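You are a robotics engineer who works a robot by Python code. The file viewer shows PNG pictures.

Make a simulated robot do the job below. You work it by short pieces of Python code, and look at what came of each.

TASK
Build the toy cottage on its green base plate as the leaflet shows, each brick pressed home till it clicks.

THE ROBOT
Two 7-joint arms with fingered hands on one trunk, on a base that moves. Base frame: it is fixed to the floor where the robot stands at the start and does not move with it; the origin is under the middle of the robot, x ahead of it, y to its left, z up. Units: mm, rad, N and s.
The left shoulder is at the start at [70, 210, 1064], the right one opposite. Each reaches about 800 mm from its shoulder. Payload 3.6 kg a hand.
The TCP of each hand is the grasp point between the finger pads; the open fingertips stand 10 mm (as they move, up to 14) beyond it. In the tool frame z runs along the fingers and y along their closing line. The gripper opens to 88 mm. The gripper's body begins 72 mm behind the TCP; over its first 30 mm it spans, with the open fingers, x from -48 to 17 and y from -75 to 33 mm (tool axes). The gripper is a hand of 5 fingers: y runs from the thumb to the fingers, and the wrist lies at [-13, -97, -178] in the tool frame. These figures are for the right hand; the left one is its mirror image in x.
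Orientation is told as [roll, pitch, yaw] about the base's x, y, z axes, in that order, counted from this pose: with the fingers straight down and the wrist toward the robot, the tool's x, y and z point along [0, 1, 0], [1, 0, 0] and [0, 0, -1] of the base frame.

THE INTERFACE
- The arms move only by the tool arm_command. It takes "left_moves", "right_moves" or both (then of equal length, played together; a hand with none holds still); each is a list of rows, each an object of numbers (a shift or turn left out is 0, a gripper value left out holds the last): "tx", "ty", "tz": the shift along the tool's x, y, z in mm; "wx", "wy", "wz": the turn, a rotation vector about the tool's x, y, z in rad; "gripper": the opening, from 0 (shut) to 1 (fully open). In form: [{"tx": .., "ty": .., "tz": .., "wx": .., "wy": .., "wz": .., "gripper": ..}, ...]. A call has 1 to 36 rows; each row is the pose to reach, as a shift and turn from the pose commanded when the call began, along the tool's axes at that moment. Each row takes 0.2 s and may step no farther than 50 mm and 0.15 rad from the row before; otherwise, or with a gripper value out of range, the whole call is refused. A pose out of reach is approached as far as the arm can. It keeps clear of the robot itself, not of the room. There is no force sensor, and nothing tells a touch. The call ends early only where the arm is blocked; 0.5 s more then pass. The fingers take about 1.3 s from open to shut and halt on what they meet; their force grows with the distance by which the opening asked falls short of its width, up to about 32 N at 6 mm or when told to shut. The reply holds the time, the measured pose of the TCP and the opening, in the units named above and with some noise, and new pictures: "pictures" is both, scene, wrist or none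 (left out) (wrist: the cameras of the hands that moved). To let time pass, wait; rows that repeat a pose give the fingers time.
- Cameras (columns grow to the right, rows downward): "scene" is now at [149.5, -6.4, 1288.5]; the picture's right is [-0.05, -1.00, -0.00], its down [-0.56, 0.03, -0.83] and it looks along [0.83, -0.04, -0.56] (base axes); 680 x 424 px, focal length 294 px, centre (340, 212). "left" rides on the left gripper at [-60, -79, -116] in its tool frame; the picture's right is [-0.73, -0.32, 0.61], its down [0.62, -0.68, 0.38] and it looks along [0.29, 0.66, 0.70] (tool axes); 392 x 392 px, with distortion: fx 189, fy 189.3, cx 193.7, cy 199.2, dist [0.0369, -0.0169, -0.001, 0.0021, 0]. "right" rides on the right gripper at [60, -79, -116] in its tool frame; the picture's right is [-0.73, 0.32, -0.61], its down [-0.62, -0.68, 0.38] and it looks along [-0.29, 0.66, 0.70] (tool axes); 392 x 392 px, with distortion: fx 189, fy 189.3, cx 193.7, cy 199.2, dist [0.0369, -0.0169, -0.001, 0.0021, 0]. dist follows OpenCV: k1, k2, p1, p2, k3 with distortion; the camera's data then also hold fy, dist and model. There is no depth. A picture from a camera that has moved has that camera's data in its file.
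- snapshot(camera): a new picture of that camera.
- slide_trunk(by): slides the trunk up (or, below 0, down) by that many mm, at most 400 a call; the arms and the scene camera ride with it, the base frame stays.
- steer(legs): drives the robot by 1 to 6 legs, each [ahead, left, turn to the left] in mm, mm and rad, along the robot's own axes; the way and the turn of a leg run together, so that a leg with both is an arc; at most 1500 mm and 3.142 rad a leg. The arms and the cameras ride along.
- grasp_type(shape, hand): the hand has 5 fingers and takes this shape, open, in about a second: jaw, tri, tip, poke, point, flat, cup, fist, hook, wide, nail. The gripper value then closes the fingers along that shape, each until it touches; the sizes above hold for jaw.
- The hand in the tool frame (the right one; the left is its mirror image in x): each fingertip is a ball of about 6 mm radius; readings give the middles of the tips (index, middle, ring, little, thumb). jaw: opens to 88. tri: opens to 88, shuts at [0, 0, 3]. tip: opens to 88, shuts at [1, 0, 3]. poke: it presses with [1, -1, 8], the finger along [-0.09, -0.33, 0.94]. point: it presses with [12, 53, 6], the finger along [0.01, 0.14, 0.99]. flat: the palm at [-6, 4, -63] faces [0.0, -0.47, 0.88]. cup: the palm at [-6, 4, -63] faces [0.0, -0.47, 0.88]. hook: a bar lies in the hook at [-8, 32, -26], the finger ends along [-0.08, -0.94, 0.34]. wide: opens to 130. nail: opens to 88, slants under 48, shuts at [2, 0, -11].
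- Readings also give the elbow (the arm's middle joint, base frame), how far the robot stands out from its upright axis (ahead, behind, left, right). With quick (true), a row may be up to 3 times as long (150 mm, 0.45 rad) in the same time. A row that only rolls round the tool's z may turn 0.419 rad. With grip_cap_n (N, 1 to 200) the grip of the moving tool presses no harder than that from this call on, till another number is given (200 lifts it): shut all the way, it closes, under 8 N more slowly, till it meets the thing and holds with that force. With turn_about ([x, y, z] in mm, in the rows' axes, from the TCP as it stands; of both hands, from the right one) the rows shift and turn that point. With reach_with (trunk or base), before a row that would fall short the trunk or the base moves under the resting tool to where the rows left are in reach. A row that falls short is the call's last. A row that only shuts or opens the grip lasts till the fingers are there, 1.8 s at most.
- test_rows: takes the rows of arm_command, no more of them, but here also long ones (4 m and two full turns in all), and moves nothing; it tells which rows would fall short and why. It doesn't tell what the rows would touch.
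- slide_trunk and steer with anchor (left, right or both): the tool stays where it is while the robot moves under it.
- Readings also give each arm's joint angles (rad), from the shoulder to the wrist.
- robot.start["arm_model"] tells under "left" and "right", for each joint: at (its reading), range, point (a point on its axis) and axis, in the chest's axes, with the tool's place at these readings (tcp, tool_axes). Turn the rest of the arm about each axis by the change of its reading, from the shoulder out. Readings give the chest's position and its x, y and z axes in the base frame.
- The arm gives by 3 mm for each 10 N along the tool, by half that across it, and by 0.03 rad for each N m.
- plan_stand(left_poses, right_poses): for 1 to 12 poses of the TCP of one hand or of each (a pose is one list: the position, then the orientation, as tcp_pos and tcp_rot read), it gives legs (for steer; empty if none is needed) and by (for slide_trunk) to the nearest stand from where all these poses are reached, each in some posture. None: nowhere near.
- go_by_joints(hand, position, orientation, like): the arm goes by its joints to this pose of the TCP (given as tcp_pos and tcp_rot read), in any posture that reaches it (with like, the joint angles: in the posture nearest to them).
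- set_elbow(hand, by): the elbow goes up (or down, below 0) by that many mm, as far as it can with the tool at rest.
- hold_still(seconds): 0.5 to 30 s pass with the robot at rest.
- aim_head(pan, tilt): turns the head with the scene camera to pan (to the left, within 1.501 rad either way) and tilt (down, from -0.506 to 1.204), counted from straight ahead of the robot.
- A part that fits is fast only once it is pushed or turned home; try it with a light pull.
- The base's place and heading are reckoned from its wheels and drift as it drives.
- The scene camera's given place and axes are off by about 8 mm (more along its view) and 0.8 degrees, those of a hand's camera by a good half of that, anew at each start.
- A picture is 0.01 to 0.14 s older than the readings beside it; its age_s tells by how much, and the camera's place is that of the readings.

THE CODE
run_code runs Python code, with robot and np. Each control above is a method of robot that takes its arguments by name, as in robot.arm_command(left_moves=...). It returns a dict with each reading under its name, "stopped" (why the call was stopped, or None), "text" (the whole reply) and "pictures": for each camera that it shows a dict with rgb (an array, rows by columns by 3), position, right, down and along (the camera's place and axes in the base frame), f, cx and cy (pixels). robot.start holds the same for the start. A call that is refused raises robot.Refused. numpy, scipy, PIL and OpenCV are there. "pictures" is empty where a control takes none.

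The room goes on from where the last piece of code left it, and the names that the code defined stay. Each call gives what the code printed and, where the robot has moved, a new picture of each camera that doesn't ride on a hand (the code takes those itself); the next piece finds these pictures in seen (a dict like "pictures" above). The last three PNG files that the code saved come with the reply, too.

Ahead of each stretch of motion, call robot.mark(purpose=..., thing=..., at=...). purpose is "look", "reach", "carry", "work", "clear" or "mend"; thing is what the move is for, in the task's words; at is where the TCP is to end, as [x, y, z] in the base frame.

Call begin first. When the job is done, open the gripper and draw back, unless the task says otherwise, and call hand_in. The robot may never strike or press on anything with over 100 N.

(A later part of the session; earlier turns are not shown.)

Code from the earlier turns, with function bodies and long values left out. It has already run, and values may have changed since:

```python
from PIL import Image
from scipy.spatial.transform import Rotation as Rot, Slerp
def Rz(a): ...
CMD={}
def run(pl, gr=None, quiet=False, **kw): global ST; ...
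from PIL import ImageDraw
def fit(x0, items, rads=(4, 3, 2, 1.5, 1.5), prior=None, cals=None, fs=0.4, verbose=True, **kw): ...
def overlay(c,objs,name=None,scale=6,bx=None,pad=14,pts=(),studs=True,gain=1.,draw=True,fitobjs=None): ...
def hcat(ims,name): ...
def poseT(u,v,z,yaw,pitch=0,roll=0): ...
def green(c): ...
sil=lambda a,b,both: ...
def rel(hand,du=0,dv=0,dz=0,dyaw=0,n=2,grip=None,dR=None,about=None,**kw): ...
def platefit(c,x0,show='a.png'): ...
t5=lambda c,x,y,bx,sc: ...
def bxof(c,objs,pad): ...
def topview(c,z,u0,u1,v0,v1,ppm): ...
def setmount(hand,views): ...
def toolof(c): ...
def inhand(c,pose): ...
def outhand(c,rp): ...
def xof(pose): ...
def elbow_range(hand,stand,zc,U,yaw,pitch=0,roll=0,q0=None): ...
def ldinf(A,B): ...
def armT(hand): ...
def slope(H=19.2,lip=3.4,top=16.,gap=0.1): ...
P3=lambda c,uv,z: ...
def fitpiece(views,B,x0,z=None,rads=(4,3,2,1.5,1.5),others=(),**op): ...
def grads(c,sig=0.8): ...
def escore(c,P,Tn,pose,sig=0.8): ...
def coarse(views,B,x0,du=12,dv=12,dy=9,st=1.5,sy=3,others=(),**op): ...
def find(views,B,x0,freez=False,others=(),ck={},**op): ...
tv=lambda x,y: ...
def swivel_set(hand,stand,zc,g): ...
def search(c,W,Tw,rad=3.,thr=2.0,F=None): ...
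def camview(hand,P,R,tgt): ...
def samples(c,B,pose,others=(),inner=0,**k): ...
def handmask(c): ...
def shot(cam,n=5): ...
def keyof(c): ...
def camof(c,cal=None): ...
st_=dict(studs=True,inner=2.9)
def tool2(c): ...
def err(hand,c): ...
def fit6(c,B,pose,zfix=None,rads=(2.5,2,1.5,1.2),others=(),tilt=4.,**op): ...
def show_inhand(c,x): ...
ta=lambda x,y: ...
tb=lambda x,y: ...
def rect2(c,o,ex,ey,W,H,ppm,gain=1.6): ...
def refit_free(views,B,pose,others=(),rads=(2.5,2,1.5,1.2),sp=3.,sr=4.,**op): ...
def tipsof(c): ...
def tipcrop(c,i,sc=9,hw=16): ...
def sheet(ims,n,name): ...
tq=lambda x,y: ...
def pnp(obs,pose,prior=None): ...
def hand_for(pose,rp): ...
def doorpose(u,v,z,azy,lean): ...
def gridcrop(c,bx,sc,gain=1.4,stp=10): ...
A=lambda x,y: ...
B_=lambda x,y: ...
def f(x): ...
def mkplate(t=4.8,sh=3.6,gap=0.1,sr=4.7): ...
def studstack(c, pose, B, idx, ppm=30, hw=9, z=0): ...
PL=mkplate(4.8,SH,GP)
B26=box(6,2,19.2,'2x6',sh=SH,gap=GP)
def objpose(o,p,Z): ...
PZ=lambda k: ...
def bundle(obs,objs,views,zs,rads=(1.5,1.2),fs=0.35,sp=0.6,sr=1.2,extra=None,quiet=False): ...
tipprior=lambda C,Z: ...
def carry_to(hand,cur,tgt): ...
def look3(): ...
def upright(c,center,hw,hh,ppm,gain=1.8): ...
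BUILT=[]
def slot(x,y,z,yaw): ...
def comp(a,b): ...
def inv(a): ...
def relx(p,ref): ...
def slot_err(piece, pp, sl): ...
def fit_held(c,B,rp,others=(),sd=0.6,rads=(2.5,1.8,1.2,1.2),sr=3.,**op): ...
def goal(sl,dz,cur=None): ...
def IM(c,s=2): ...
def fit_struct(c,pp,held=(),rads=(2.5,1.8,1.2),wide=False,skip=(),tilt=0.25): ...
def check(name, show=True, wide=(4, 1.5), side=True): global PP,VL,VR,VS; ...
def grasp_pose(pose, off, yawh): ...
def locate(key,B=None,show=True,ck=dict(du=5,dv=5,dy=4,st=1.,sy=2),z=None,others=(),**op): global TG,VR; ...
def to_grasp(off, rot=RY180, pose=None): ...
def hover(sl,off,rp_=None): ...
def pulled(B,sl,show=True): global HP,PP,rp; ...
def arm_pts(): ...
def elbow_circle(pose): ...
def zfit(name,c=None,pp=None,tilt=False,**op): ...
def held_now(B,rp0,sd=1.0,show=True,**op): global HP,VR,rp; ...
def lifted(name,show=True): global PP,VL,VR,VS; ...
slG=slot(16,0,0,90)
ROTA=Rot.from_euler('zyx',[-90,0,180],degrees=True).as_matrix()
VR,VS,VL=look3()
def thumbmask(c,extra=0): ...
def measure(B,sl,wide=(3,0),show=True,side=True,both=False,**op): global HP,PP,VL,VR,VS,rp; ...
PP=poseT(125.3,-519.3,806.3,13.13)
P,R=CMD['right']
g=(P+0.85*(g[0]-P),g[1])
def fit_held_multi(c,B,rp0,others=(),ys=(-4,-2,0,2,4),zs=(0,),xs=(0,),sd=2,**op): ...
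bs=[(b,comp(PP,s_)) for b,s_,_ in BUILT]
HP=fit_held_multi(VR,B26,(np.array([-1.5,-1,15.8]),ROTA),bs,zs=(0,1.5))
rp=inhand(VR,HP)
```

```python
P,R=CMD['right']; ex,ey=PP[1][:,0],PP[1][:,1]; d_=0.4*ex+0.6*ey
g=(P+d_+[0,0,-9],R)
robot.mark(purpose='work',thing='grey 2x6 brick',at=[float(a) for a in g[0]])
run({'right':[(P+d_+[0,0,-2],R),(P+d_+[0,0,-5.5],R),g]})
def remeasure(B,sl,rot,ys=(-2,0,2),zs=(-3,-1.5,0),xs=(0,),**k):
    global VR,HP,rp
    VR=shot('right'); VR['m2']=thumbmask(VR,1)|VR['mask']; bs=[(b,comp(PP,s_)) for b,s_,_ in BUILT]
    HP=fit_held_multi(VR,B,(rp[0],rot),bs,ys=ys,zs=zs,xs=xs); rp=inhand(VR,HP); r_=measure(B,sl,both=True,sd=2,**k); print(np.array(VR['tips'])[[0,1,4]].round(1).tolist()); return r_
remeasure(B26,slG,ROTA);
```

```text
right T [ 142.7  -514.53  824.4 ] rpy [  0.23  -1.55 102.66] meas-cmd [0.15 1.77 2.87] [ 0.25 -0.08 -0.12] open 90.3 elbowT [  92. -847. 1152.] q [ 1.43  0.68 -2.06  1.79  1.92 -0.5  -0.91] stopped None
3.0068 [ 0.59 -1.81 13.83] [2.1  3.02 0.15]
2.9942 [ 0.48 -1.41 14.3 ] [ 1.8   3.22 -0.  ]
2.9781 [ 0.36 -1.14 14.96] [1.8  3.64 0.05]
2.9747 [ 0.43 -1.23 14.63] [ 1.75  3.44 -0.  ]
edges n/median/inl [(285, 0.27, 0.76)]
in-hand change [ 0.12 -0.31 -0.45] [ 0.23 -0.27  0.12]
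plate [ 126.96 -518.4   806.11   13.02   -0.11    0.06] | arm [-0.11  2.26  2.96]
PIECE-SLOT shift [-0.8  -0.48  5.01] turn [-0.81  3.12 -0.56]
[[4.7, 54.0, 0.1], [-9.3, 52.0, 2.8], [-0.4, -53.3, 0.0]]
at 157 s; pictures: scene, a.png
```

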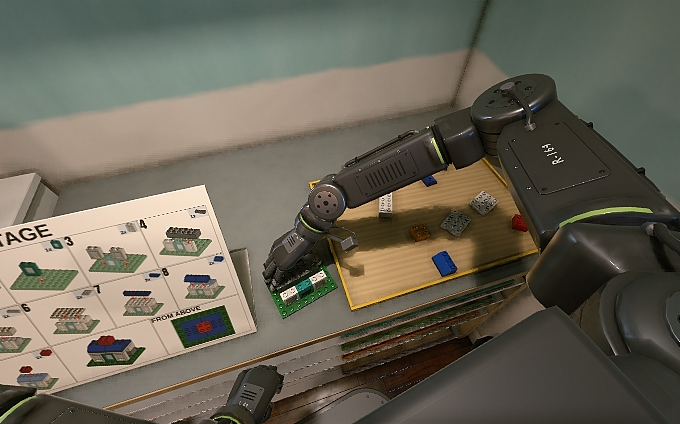

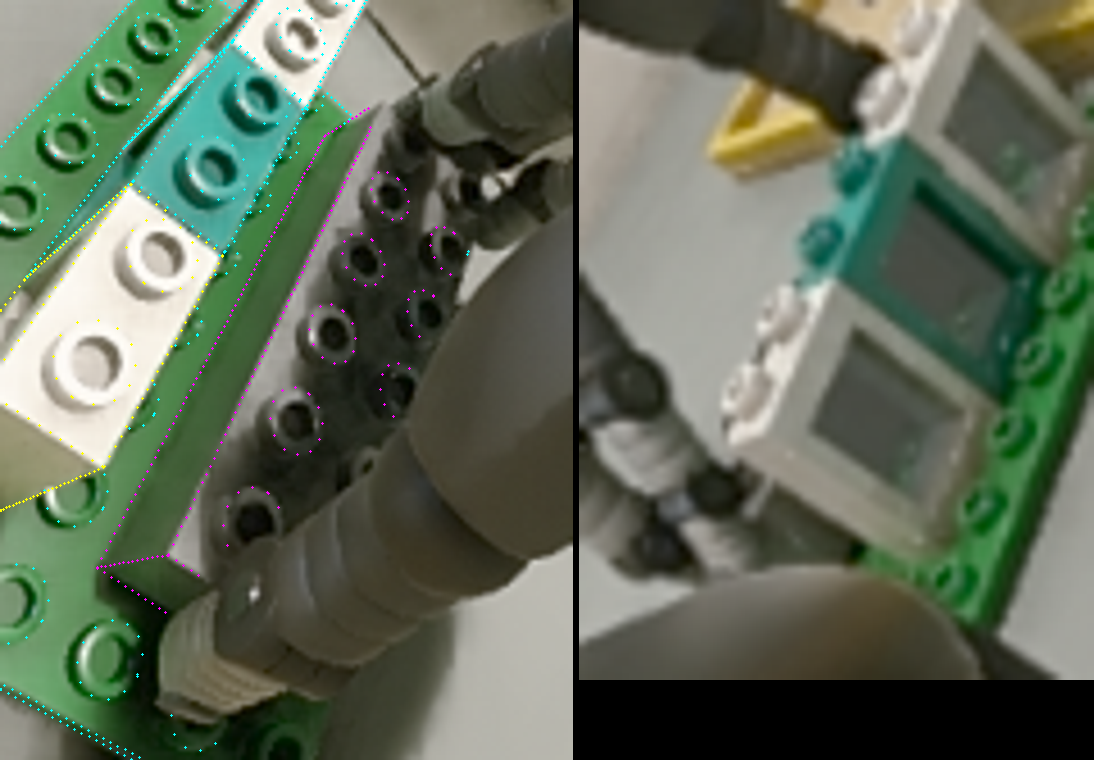

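```python
def ring_pts(B,r,h,n=16):
    an=np.arange(n)*2*np.pi/n; P=np.concatenate([q+np.c_[r*np.cos(an),r*np.sin(an),np.full(n,h)] for q in B.studs]); T=np.tile(np.c_[-np.sin(an),np.cos(an),0*an],(len(B.studs),1)); return P,T
for B,sl,n_ in BUILT:
    p=comp(PP,sl); out=[]
    M=np.array([[escore(VR,*ring_pts(B,r,h),p,sig=0.6) for r in np.arange(2.2,5.7,0.2)] for h in np.arange(2.5,5.6,0.25)])
    rs=np.arange(2.2,5.7,0.2); hs=np.arange(2.5,5.6,0.25)
    for lo,hi in ((0,8),(9,18)):
        i,j=np.unravel_index(M[:,lo:hi].argmax(),M[:,lo:hi].shape); out.append((round(rs[lo+j],2),hs[i],round(M[i,lo+j],2)))
    print(n_,out)
o=[(B26,HP)]
im1=overlay(VR,o,None,14,bx=(135,245,200,325),gain=1.9,draw=False); im2=overlay(VR,o,None,14,bx=(165,165,230,245),gain=1.9,draw=False)
hcat([im1,im2],'a.png')
```

```text
door [(np.float64(2.8), np.float64(3.75), np.float64(7.77)), (np.float64(4.0), np.float64(2.5), np.float64(6.18))]
win1 [(np.float64(3.0), np.float64(3.75), np.float64(8.77)), (np.float64(4.0), np.float64(2.5), np.float64(6.58))]
win2 [(np.float64(2.4), np.float64(3.75), np.float64(9.78)), (np.float64(4.0), np.float64(2.5), np.float64(6.0))]
at 157 s; pictures: a.png
```

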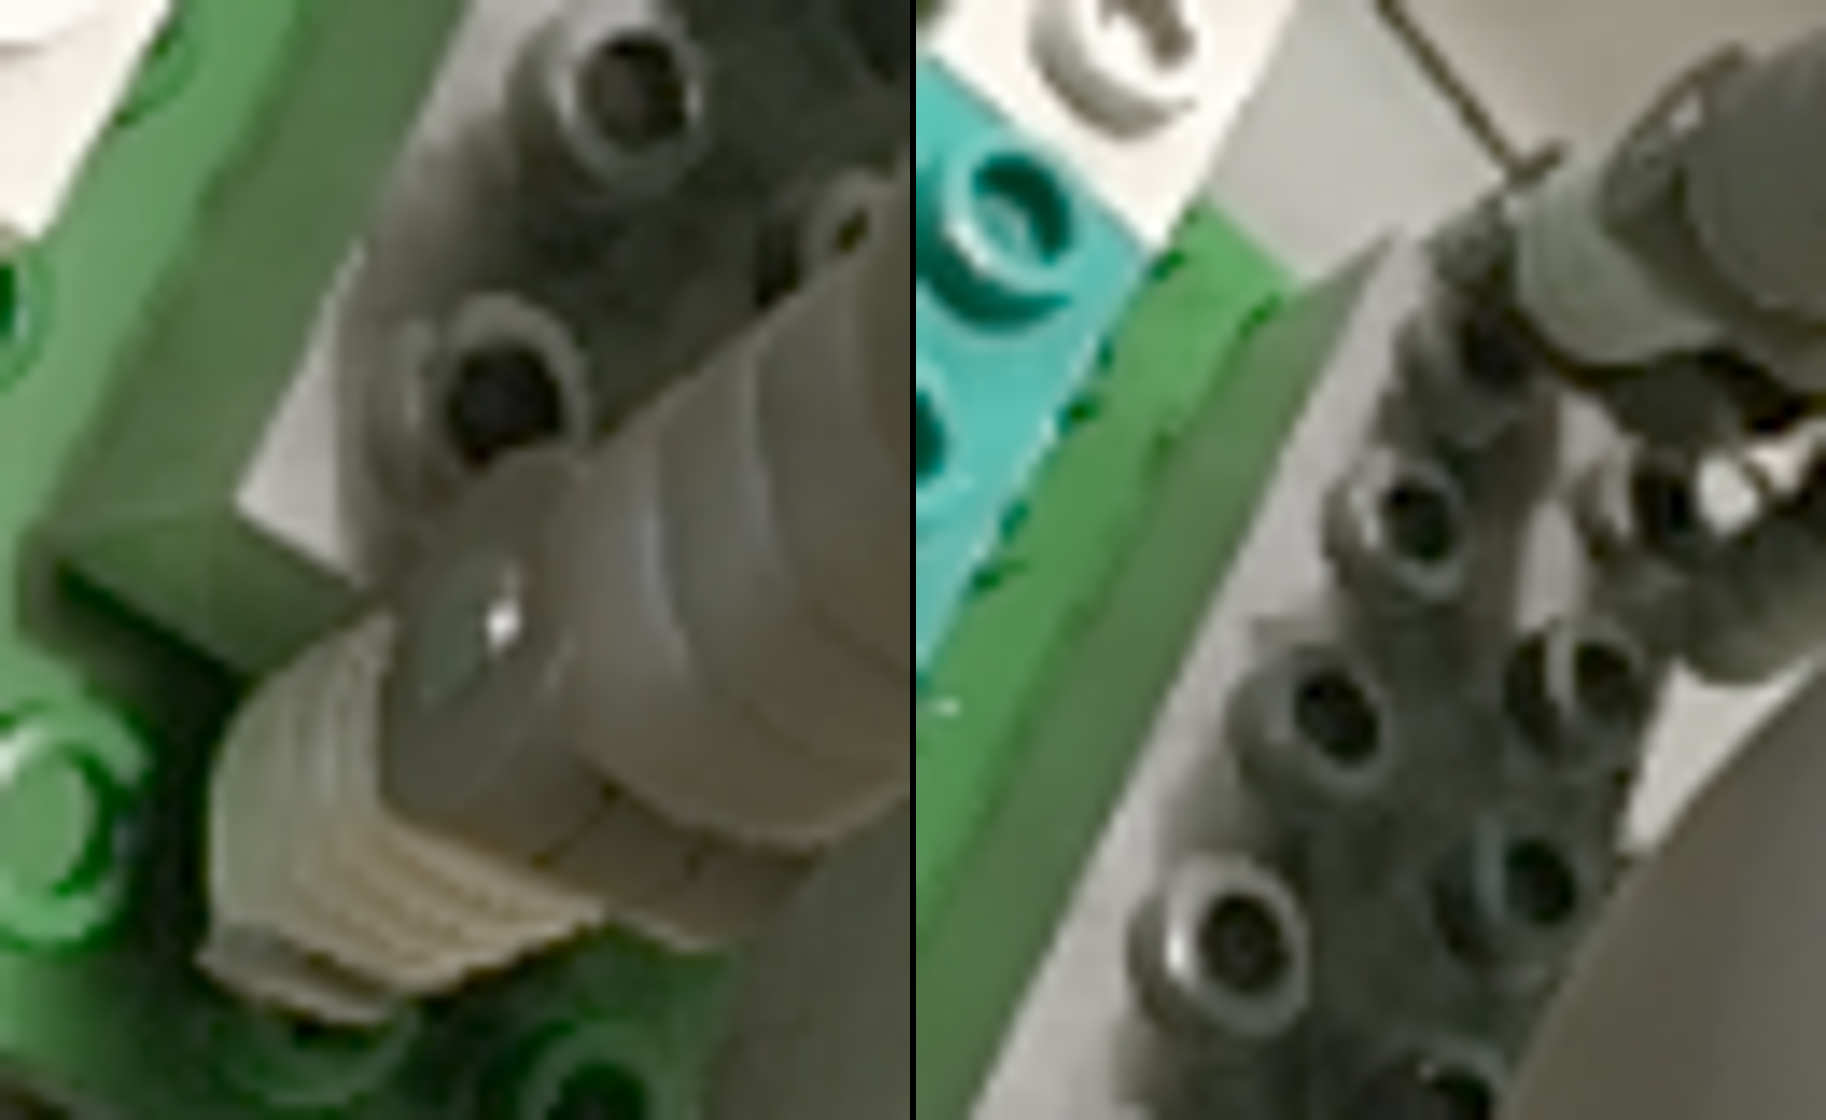

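```python
def fit_rest(c,B,sl,z,others,pp=None,x0=np.zeros(5),mask=None,pr=(3,3,3,3,3),**op):
    pp=pp or PP
    mk=lambda x:comp(pp,(sl[0]+[x[0],x[1],z],Rot.from_rotvec(x[2:5],degrees=True).as_matrix()@sl[1]))
    o=dict(st_,mask=c['m2'] if mask is None else mask); o.update(op)
    x=fit(x0,lambda x:[(c,B,mk(x),others,o)],rads=(2.5,1.8,1.2,1.2),prior=lambda x:0.35*x/np.array(pr),verbose=False)
    P_,T_=samples(c,B,mk(x),others,**o); return x,mk(x),escore(c,P_,T_,mk(x))
bs=[(b,comp(PP,s_)) for b,s_,_ in BUILT]
for z in (2.5,3,3.5,4,4.5,5):
    x,hp,s_=fit_rest(VR,B26,slG,z,bs,x0=np.array([-0.8+0.5*(5-z),-0.5+0.7*(5-z),-0.5,2.5,-0.5])); print(z,x,'%.3f'%s_)
    x,hp,s_=fit_rest(VR,B26,slG,z,bs,x0=np.array([-0.8+0.5*(5-z),-0.5+0.7*(5-z),-0.5,0,-0.5])); print('   ',x,'%.3f'%s_)
x,hp,s_=fit_rest(VR,B26,slG,3.5,bs,x0=np.array([0,0.5,-0.5,1,-0.5])); c=dict(VR); c['mask']=VR['m2']
o=[(B26,hp),(PL,PP)]+bs
hcat([overlay(c,o,None,12,bx=(135,245,200,325),gain=1.9),overlay(c,o,None,12,bx=(165,165,230,245),gain=1.9)],'a.png')
```

```text
2.5 [-0.24  1.23 -0.01  4.29 -0.22] 2.922
    [-0.23  1.24  0.01  4.29 -0.21] 2.929
3 [-0.37  0.87 -0.17  4.14 -0.29] 2.981
    [-0.36  0.92 -0.11  4.12 -0.28] 2.972
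3.5 [-0.49  0.66 -0.15  3.9  -0.25] 2.994
    [-0.48  0.67 -0.14  3.87 -0.26] 2.994
4 [-0.57  0.41 -0.21  3.58 -0.27] 3.023
    [-0.57  0.41 -0.2   3.59 -0.27] 3.022
4.5 [-0.66  0.04 -0.4   3.3  -0.37] 3.040
    [-0.68 -0.02 -0.48  3.34 -0.4 ] 3.040
5 [-0.79 -0.54 -0.9   3.11 -0.61] 3.073
    [-0.79 -0.52 -0.87  3.12 -0.6 ] 3.073
at 157 s; pictures: a.png
```

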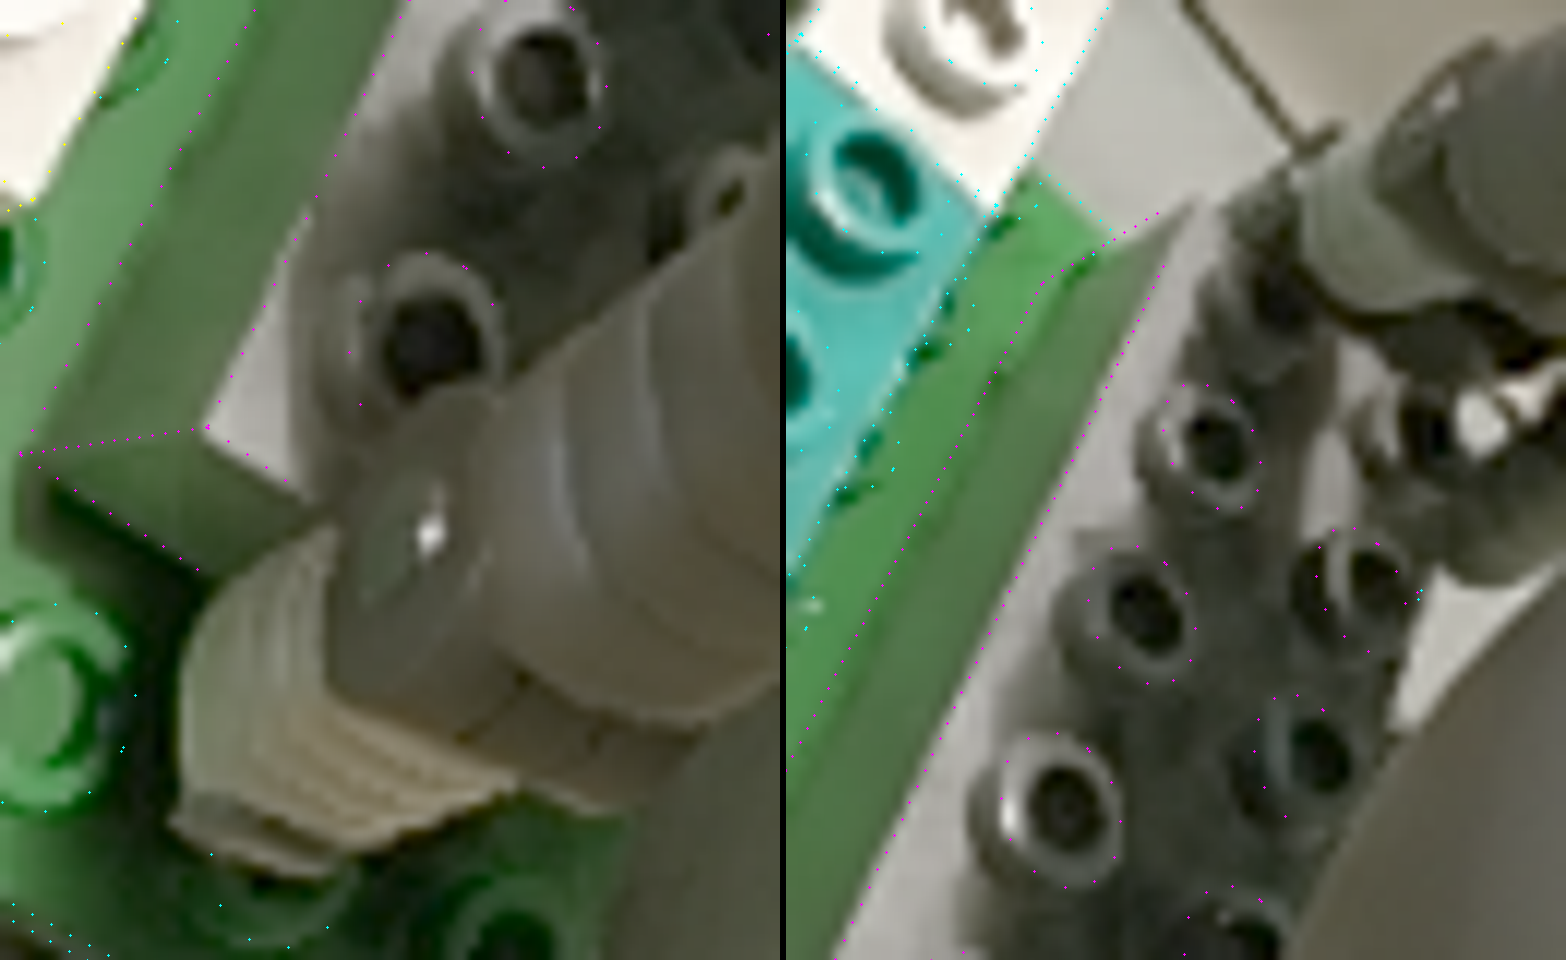

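```python
toponly=lambda B:(lambda a,b,both:a[2]>B.V[:,2].max()-0.1 and b[2]>B.V[:,2].max()-0.1)
for z in (3.2,3.6,4.0,4.4):
    x,hp,s_=fit_rest(VR,B26,slG,z,bs,x0=np.array([0.8,0.5,0,0,0]),pr=(3,3,.02,.02,3),use=toponly(B26)); print(z,x,'%.3f'%s_,fit.sd)
    x,hp,s_=fit_rest(VR,B26,slG,z,bs,x0=np.array([0.8,0.5,0,0,0]),pr=(3,3,3,3,3),use=toponly(B26)); print('   ',x,'%.3f'%s_,fit.sd)
x,hp,s_=fit_rest(VR,B26,slG,3.6,bs,x0=np.array([0.8,0.5,0,0,0]),pr=(3,3,.02,.02,3),use=toponly(B26))
o=[(B26,hp),(PL,PP)]+bs
hcat([overlay(c,o,None,12,bx=(135,245,200,325),gain=1.9),overlay(c,o,None,12,bx=(165,165,230,245),gain=1.9)],'a.png')
```

```text
3.2 [ 1.49  1.38  0.01 -0.   -0.19] 3.224 [0.04 0.04 0.02 0.02 0.08]
    [ 1.99  1.67  0.59 -1.12 -0.02] 3.272 [0.19 0.08 0.16 0.43 0.1 ]
3.6 [ 1.3   1.08  0.   -0.   -0.24] 3.272 [0.04 0.04 0.02 0.02 0.08]
    [ 1.77  1.25  0.29 -1.05 -0.18] 3.302 [0.2  0.08 0.15 0.43 0.09]
4.0 [ 1.11  0.81  0.   -0.   -0.25] 3.314 [0.03 0.04 0.02 0.02 0.08]
    [ 1.62  0.83 -0.03 -1.12 -0.31] 3.327 [0.2  0.08 0.15 0.44 0.09]
4.4 [ 0.93  0.54 -0.   -0.   -0.27] 3.325 [0.03 0.04 0.02 0.02 0.08]
    [ 1.43  0.41 -0.37 -1.13 -0.41] 3.343 [0.2  0.08 0.15 0.44 0.09]
at 157 s; pictures: a.png
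```

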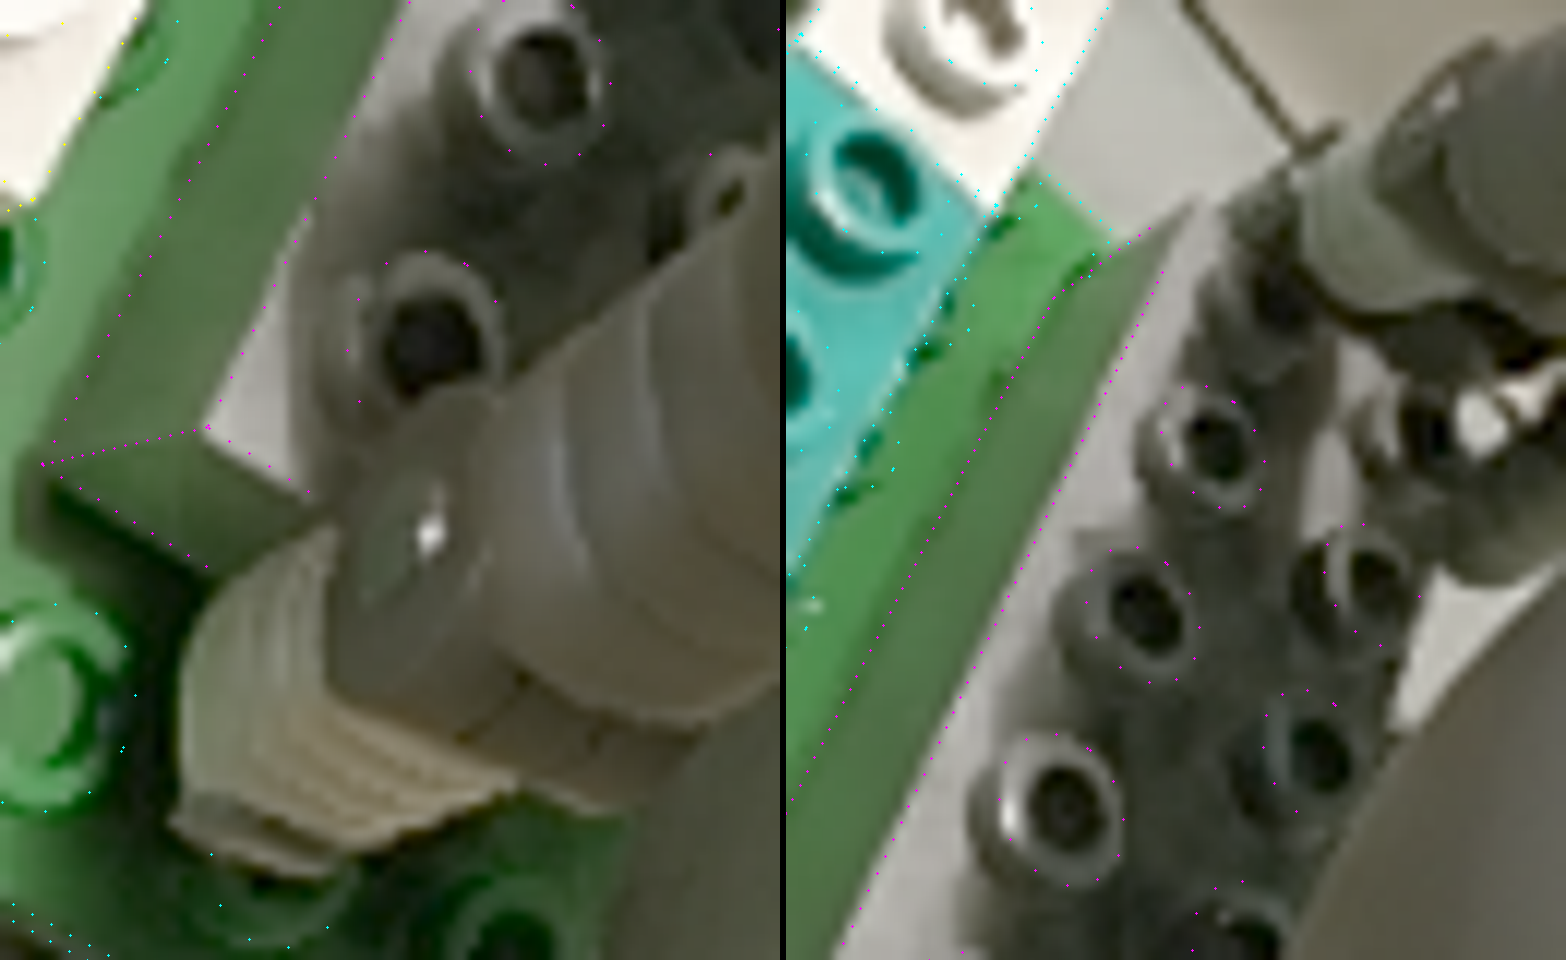

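```python
P,R=CMD['right']; d_=-1.3*ex-0.7*ey; R2=Rz(np.radians(0.25))@R
run({'right':[(P+[0,0,5.2],R),(P+d_+[0,0,5.2],R2)]})
def level(B,sl,zs=(0,1,2,3,4,5),x0=(0,0),show=True,wide=(2,0),top=True,**op):
    # piece taken as level with the plate: sideways offset and score for each height
    global VR,VS,VL,PP,HP,rp
    VR,VS,VL=look3(); VR['mask']=VR['m2']=VR['mask']|VR['m2']
    PP=fit_struct(VR,PP,[(B,comp(PP,(sl[0]+[0,0,3],sl[1])))],wide=wide); bs=[(b,comp(PP,s_)) for b,s_,_ in BUILT]; res=[]
    if top: op=dict(op,use=toponly(B))
    for z in zs:
        rr=[fit_rest(VR,B,sl,z,bs,x0=np.array([x0[0]+a,x0[1]+b,0,0,0.]),pr=(3,3,.02,.02,3),**op) for a,b in ((0,0),(1.5,1.5),(-1.5,-1.5))]
        x,hp,s_=max(rr,key=lambda r:r[2]); res.append((s_,z,x,hp)); print('z',z,'xy',x[:2],'yaw %.2f'%x[4],'score %.3f'%s_)
    s_,z,x,HP=max(res,key=lambda r:r[0]); rp=inhand(VR,HP); print('plate',xof(PP),'arm',err('right',VR),'in hand',rp[0],np.array(VR['tips'])[[0,1,4]].round(1).tolist())
    if show:
        objs=[(B,HP),(PL,PP)]+bs; hcat([overlay(VR,objs,None,860,gain=1.7,pad=14,fitobjs=objs[:1]),overlay(VL,objs,None,600,gain=1.6,pad=14,fitobjs=objs[:1],draw=False)],'a.png')
    return res
level(B26,slG);
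```

```text
right T [ 142.5  -515.17  824.9 ] rpy [  0.46  -1.32 103.12] meas-cmd [ 1.06  2.1  -1.82] [-0.02  0.09  0.1 ] open 92.1 elbowT [  92. -847. 1153.] q [ 1.43  0.69 -2.05  1.8   1.92 -0.51 -0.92] stopped None
z 0 xy [2.91 3.24] yaw 1.02 score 2.560
z 1 xy [2.58 3.  ] yaw 1.00 score 2.817
z 2 xy [2.21 2.59] yaw 0.92 score 2.976
z 3 xy [1.78 1.87] yaw 0.77 score 3.198
z 4 xy [1.33 1.09] yaw 0.73 score 3.343
z 5 xy [0.86 0.34] yaw 0.60 score 3.391
plate [ 127.47 -519.33  806.18   12.98   -0.09   -0.03] arm [ 1.04  2.11 -1.7 ] in hand [-1.42 -0.7  13.92] [[5.8, 54.3, 0.0], [-9.4, 52.4, 1.7], [-1.1, -52.6, -0.2]]
at 158 s; pictures: scene, a.png
```

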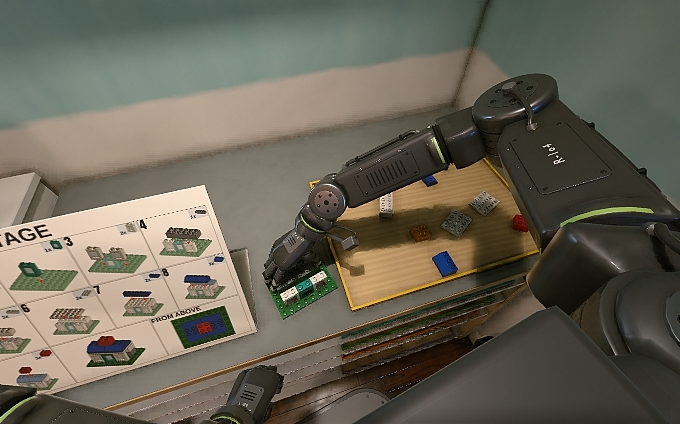

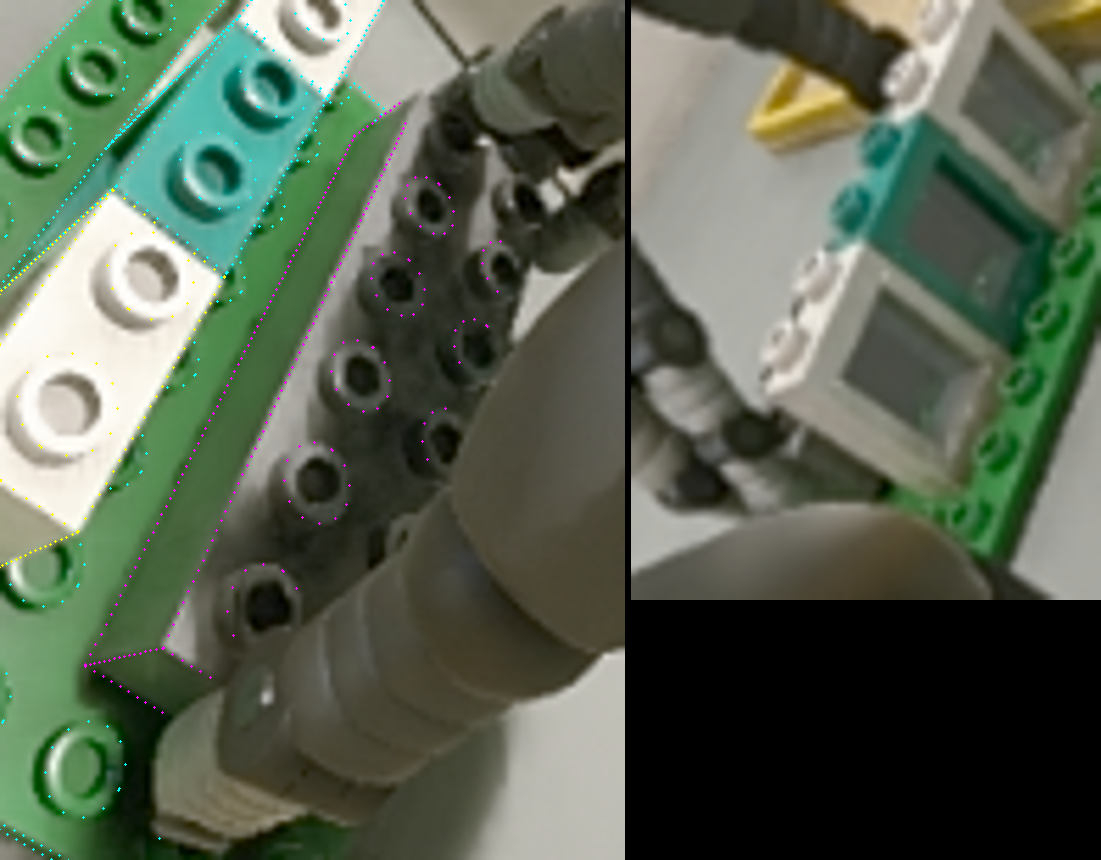

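```python
P,R=CMD['right']; d_=-1.2*ex-0.7*ey; R2=Rz(np.radians(-0.6))@R
run({'right':[(P+d_,R2)]}); level(B26,slG,zs=(1,2,3,4,5,6,7));
```

```text
right T [ 141.6  -516.25  824.5 ] rpy [  0.52  -1.2  102.66] meas-cmd [ 1.17  1.98 -2.22] [-0.14  0.12  0.24] open 84.0 elbowT [  94. -851. 1154.] q [ 1.44  0.69 -2.06  1.8   1.91 -0.5  -0.89] stopped None
z 1 xy [1.48 3.21] yaw 0.47 score 2.754
z 2 xy [1.11 2.78] yaw 0.36 score 2.951
z 3 xy [0.67 2.08] yaw 0.36 score 3.101
z 4 xy [0.21 1.33] yaw 0.30 score 3.179
z 5 xy [-0.24  0.67] yaw 0.30 score 3.208
z 6 xy [-0.68 -0.07] yaw 0.32 score 3.152
z 7 xy [-1.11 -0.71] yaw 0.26 score 3.005
plate [ 125.79 -518.89  807.06   13.01   -0.08   -0.01] arm [ 0.27  2.25 -1.35] in hand [-1.52  0.43 14.15] [[4.6, 54.9, 0.8], [-8.8, 53.6, 1.8], [-0.6, -51.3, 0.5]]
at 159 s; pictures: scene, a.png
```

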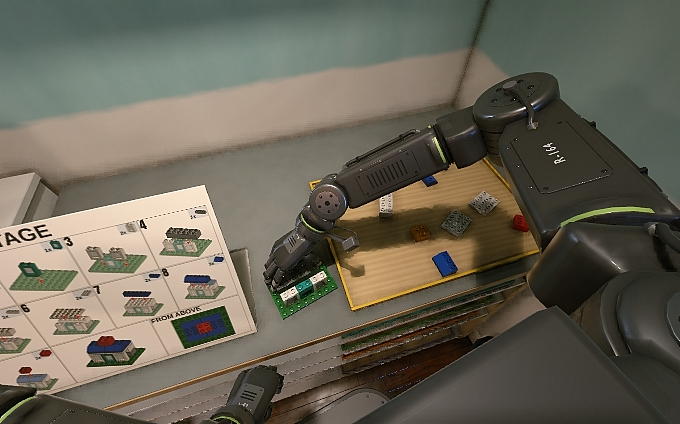

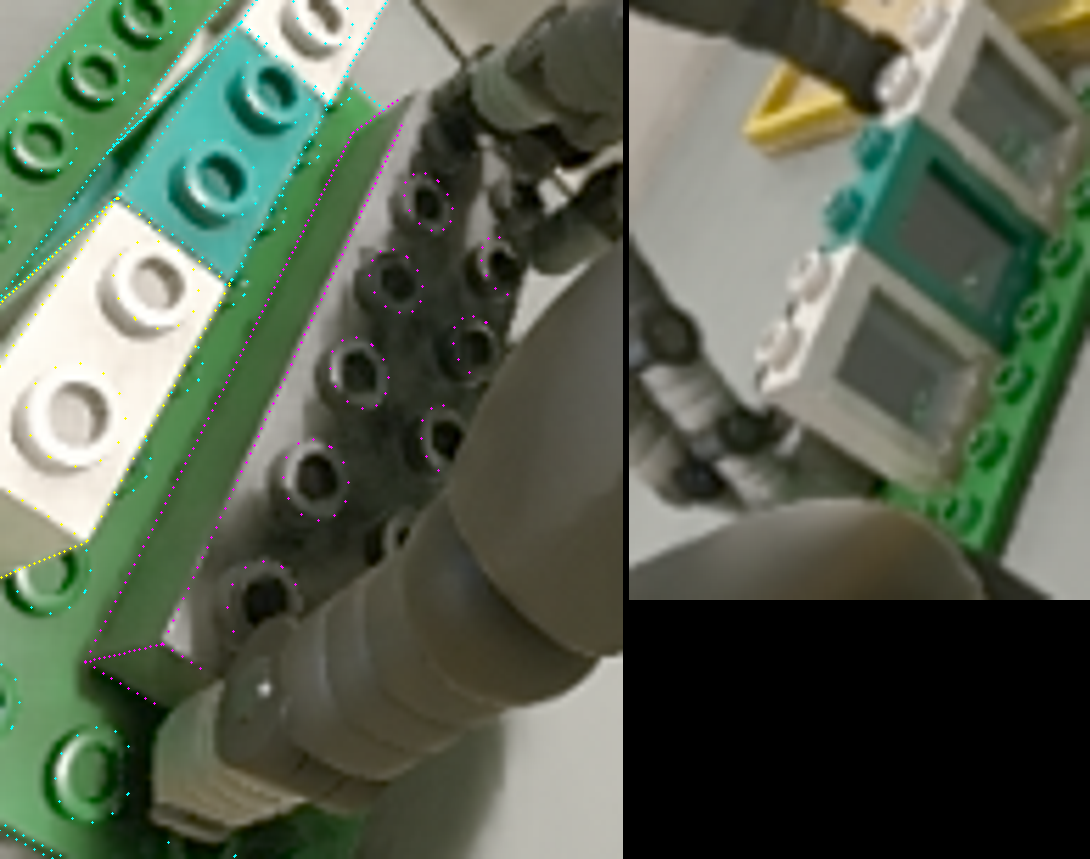

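```python
P,R=CMD['right']; d_=-1.1*ey; R2=Rz(np.radians(-0.2))@R
run({'right':[(P+d_+[0,0,-0.5],R2),(P+d_*1.2+[0,0,-3],R2),(P+d_*1.2+[0,0,-6],R2)]}); level(B26,slG,zs=(-1,0,1,2,3,4,5));
```

```text
right T [ 141.56 -518.02  823.4 ] rpy [  0.52  -1.2  102.26] meas-cmd [0.84 1.49 2.68] [-0.14  0.12  0.04] open 84.6 elbowT [  92. -848. 1154.] q [ 1.44  0.69 -2.06  1.8   1.9  -0.5  -0.89] stopped None
z -1 xy [1.34 2.26] yaw 0.16 score 2.502
z 0 xy [0.92 1.79] yaw 0.17 score 2.634
z 1 xy [0.53 1.42] yaw 0.22 score 2.781
z 2 xy [0.13 0.72] yaw 0.14 score 2.982
z 3 xy [-0.29  0.04] yaw 0.05 score 3.132
z 4 xy [-0.73 -0.65] yaw -0.08 score 3.209
z 5 xy [-1.19 -1.33] yaw -0.11 score 3.208
plate [ 127.33 -518.85  806.9    13.13   -0.08   -0.08] arm [0.65 1.78 3.15] in hand [-1.55  0.87 13.44] [[4.6, 54.9, 0.8], [-8.8, 53.6, 1.8], [-0.8, -50.9, 1.4]]
at 160 s; pictures: scene, a.png
```

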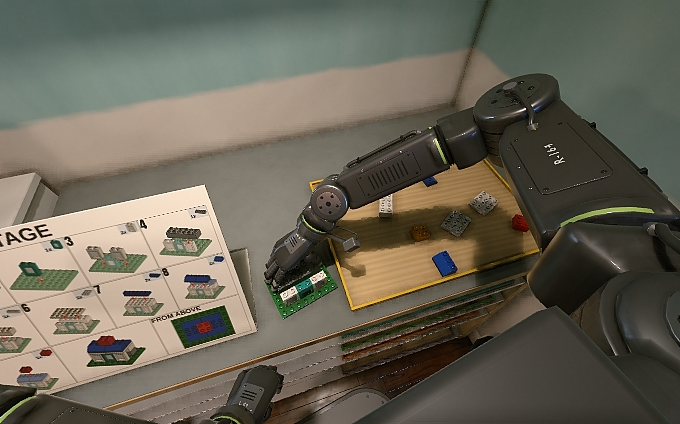

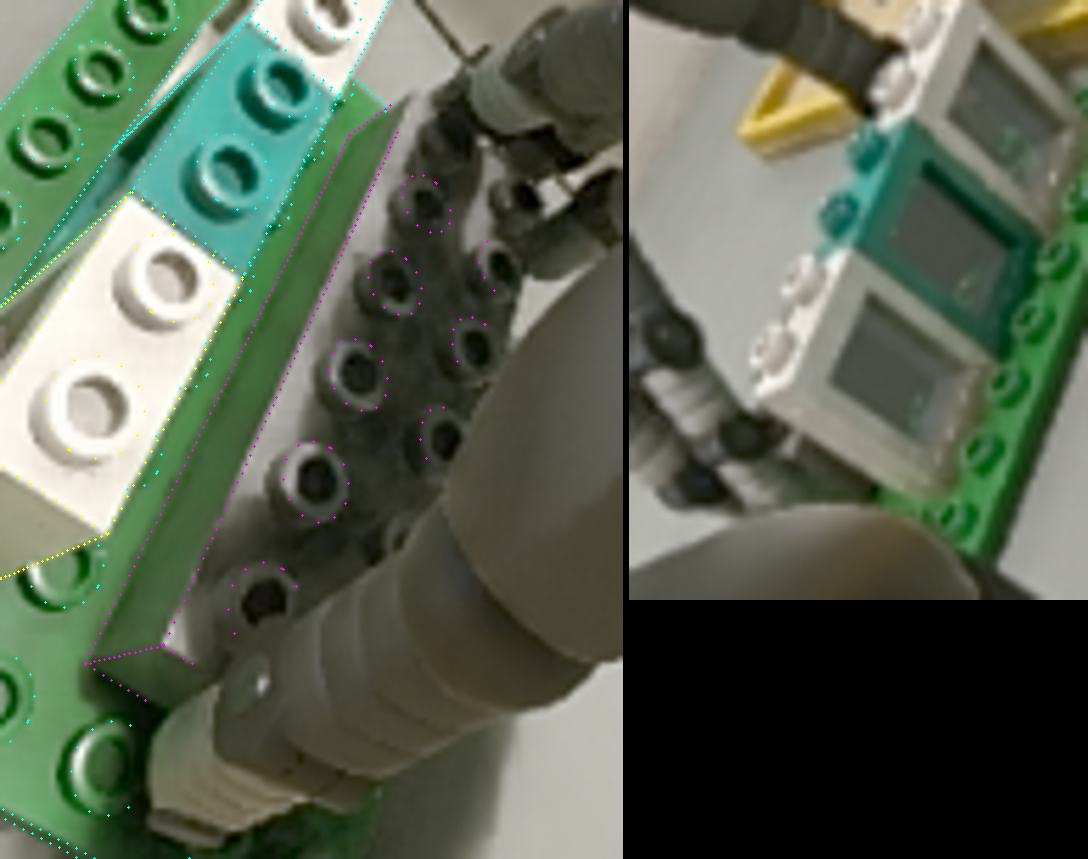

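```python
def topview(c,pp,z,xr,yr,ppm=16,gain=1.9,boxes=(),studs=True):
    # picture as seen from above on the plane z of the plate frame; up = +x, left = +y
    o=pp[0]+pp[1]@np.array([xr[1],yr[1],z]); im=rect2(c,o,-pp[1][:,1],-pp[1][:,0],yr[1]-yr[0],xr[1]-xr[0],ppm,gain); D=ImageDraw.Draw(im)
    f=lambda x,y:((yr[1]-y)*ppm,(xr[1]-x)*ppm)
    def dot(x,y,col): u=f(x,y); D.ellipse([u[0]-1,u[1]-1,u[0]+1,u[1]+1],fill=col)
    if studs:
        for x in np.arange(-40,41,16):
            for y in np.arange(-56,57,16):
                for a in np.arange(0,6.28,0.3): dot(x+4.8*np.cos(a),y+4.8*np.sin(a),(0,255,255))
                dot(x,y,(0,255,255))
    for x0,x1,y0,y1 in boxes:
        for x in np.arange(x0,x1,1.): dot(x,y0,(255,0,255)); dot(x,y1,(255,0,255))
        for y in np.arange(y0,y1,1.): dot(x0,y,(255,0,255)); dot(x1,y,(255,0,255))
    return im
bx=[(0.3,31.7,-47.7,47.7)]
a=topview(VR,PP,3.6,(-46,34),(-66,-14),ppm=13,boxes=bx); b=topview(VR,PP,3.6+19.2+3.6,(-6,34),(-52,52),ppm=13); b2=topview(VR,PP,3.6+19.2,(-6,34),(-52,52),ppm=13,boxes=bx,studs=False)
im=Image.new('RGB',(a.width+b.width,max(a.height,2*b.height))); im.paste(a,(0,0)); im.paste(b,(a.width,0)); im.paste(b2,(a.width,b.height)); im.save('a.png')
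```

```text
at 160 s; pictures: none, as the robot has not moved
```

View /workdir/runs/start0/a.png

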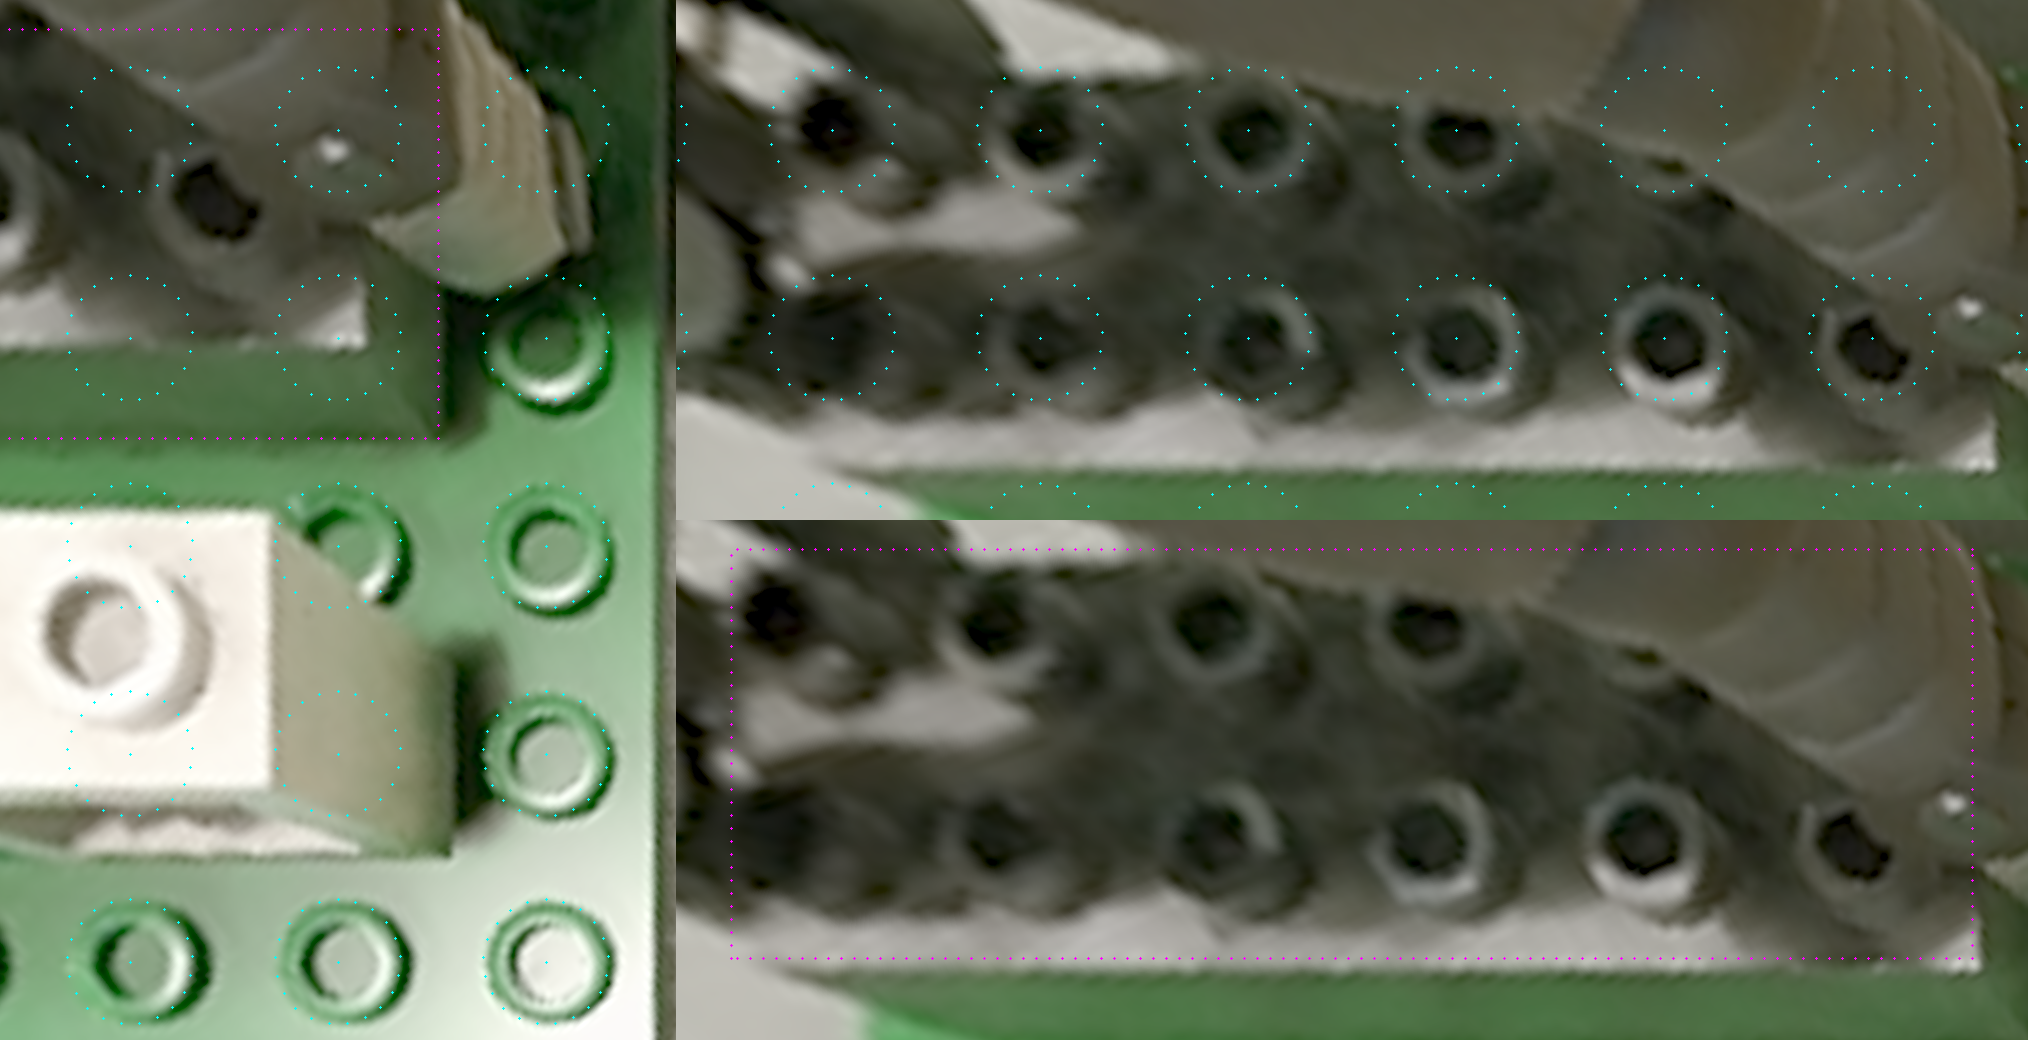

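```python
P,R=CMD['right']; d_=0.5*ex+0.3*ey
run({'right':[(P+d_+[0,0,-2],R),(P+d_+[0,0,-4.5],R),(P+d_+[0,0,-6],R)]}); level(B26,slG,zs=(-1,0,1,2,3,4,5));
```

```text
right T [ 139.73 -518.2   820.6 ] rpy [  0.63  -1.78 102.15] meas-cmd [-1.42  0.91  5.88] [ 0.39  0.35 -0.07] open 83.6 elbowT [  93. -848. 1152.] q [ 1.42  0.69 -2.05  1.79  1.92 -0.5  -0.91] stopped None
z -1 xy [0.82 2.67] yaw 0.29 score 2.528
z 0 xy [0.44 2.01] yaw 0.26 score 2.729
z 1 xy [0.1  1.53] yaw 0.28 score 2.909
z 2 xy [-0.38  0.75] yaw 0.23 score 3.045
z 3 xy [-0.84 -0.02] yaw 0.19 score 3.121
z 4 xy [-1.31 -0.73] yaw 0.13 score 3.167
z 5 xy [-1.77 -1.49] yaw 0.11 score 3.069
plate [ 126.61 -519.09  806.57   13.     -0.13   -0.  ] arm [-0.94  1.59  6.42] in hand [-0.53 -0.09 11.08] [[6.0, 56.7, -1.0], [-8.8, 53.6, 1.8], [0.3, -52.0, 1.5]]
at 162 s; pictures: scene, a.png
```

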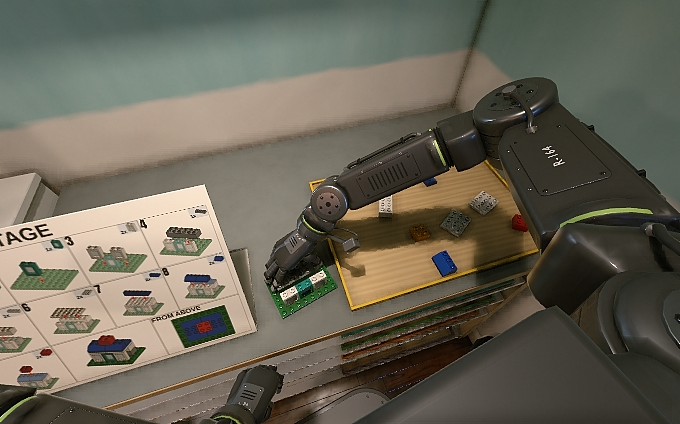

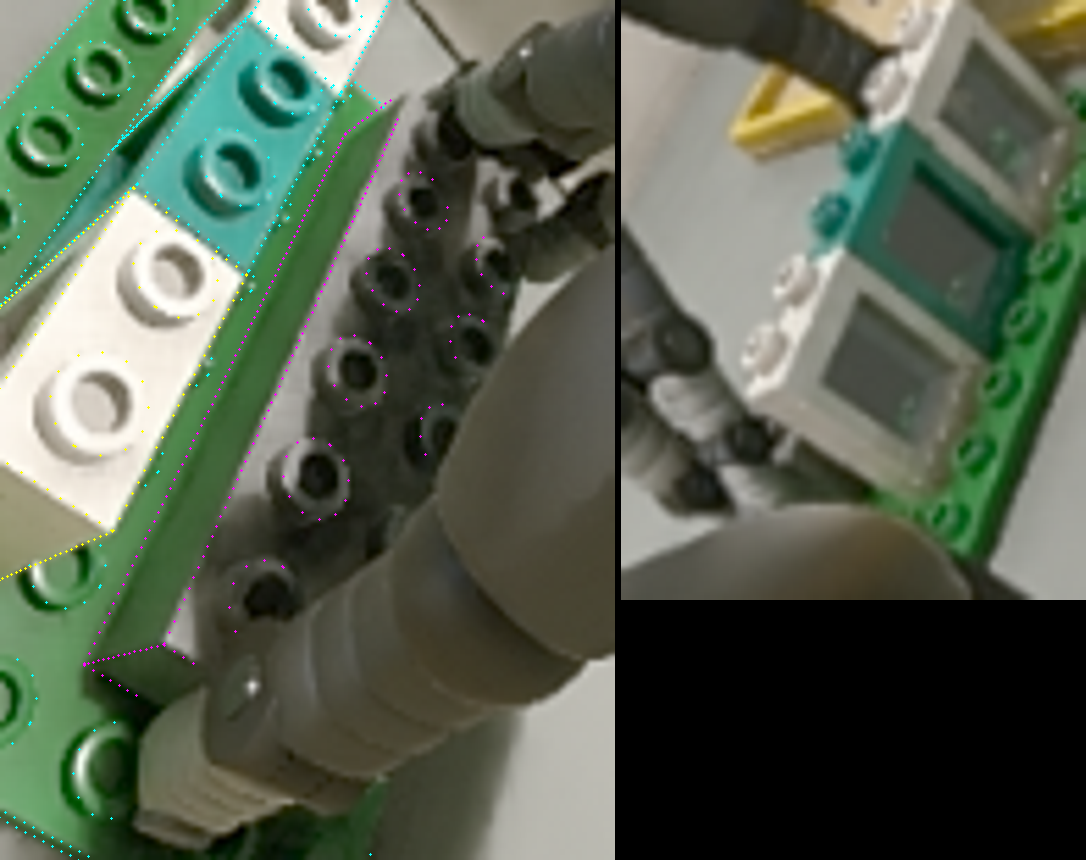

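```python
def sheet(c,pp,zb,h,xr=(-14,36),yr=(-66,56),box=(0.3,31.7,-47.7,47.7),ppm=13,gain=1.9):
    a=topview(c,pp,zb,xr,yr,ppm=ppm,boxes=[box],gain=gain); b=topview(c,pp,zb+h,xr,yr,ppm=ppm,boxes=[box],studs=False,gain=gain)
    im=Image.new('RGB',(a.width,2*a.height)); im.paste(a,(0,0)); im.paste(b,(0,a.height)); im.save('b.png')
sheet(VR,PP,3.6,19.2); print(comp(inv(PP),(camof(VR)[0],np.eye(3)))[0])
for z in (2,3,3.6):
    x,hp,s_=fit_rest(VR,B26,slG,z,bs,x0=np.array([-0.5,0,0,-1,0]),pr=(3,3,3,3,3),use=toponly(B26)); print(z,x,'%.3f'%s_)
```

```text
[-45.25 -83.56 128.27]
2 [ 0.63  0.97  0.11 -2.22  0.23] 3.088
3 [ 0.15 -0.07 -0.5  -2.22 -0.02] 3.153
3.6 [-0.11 -0.69 -0.93 -2.25 -0.2 ] 3.181
at 162 s; pictures: b.png
```

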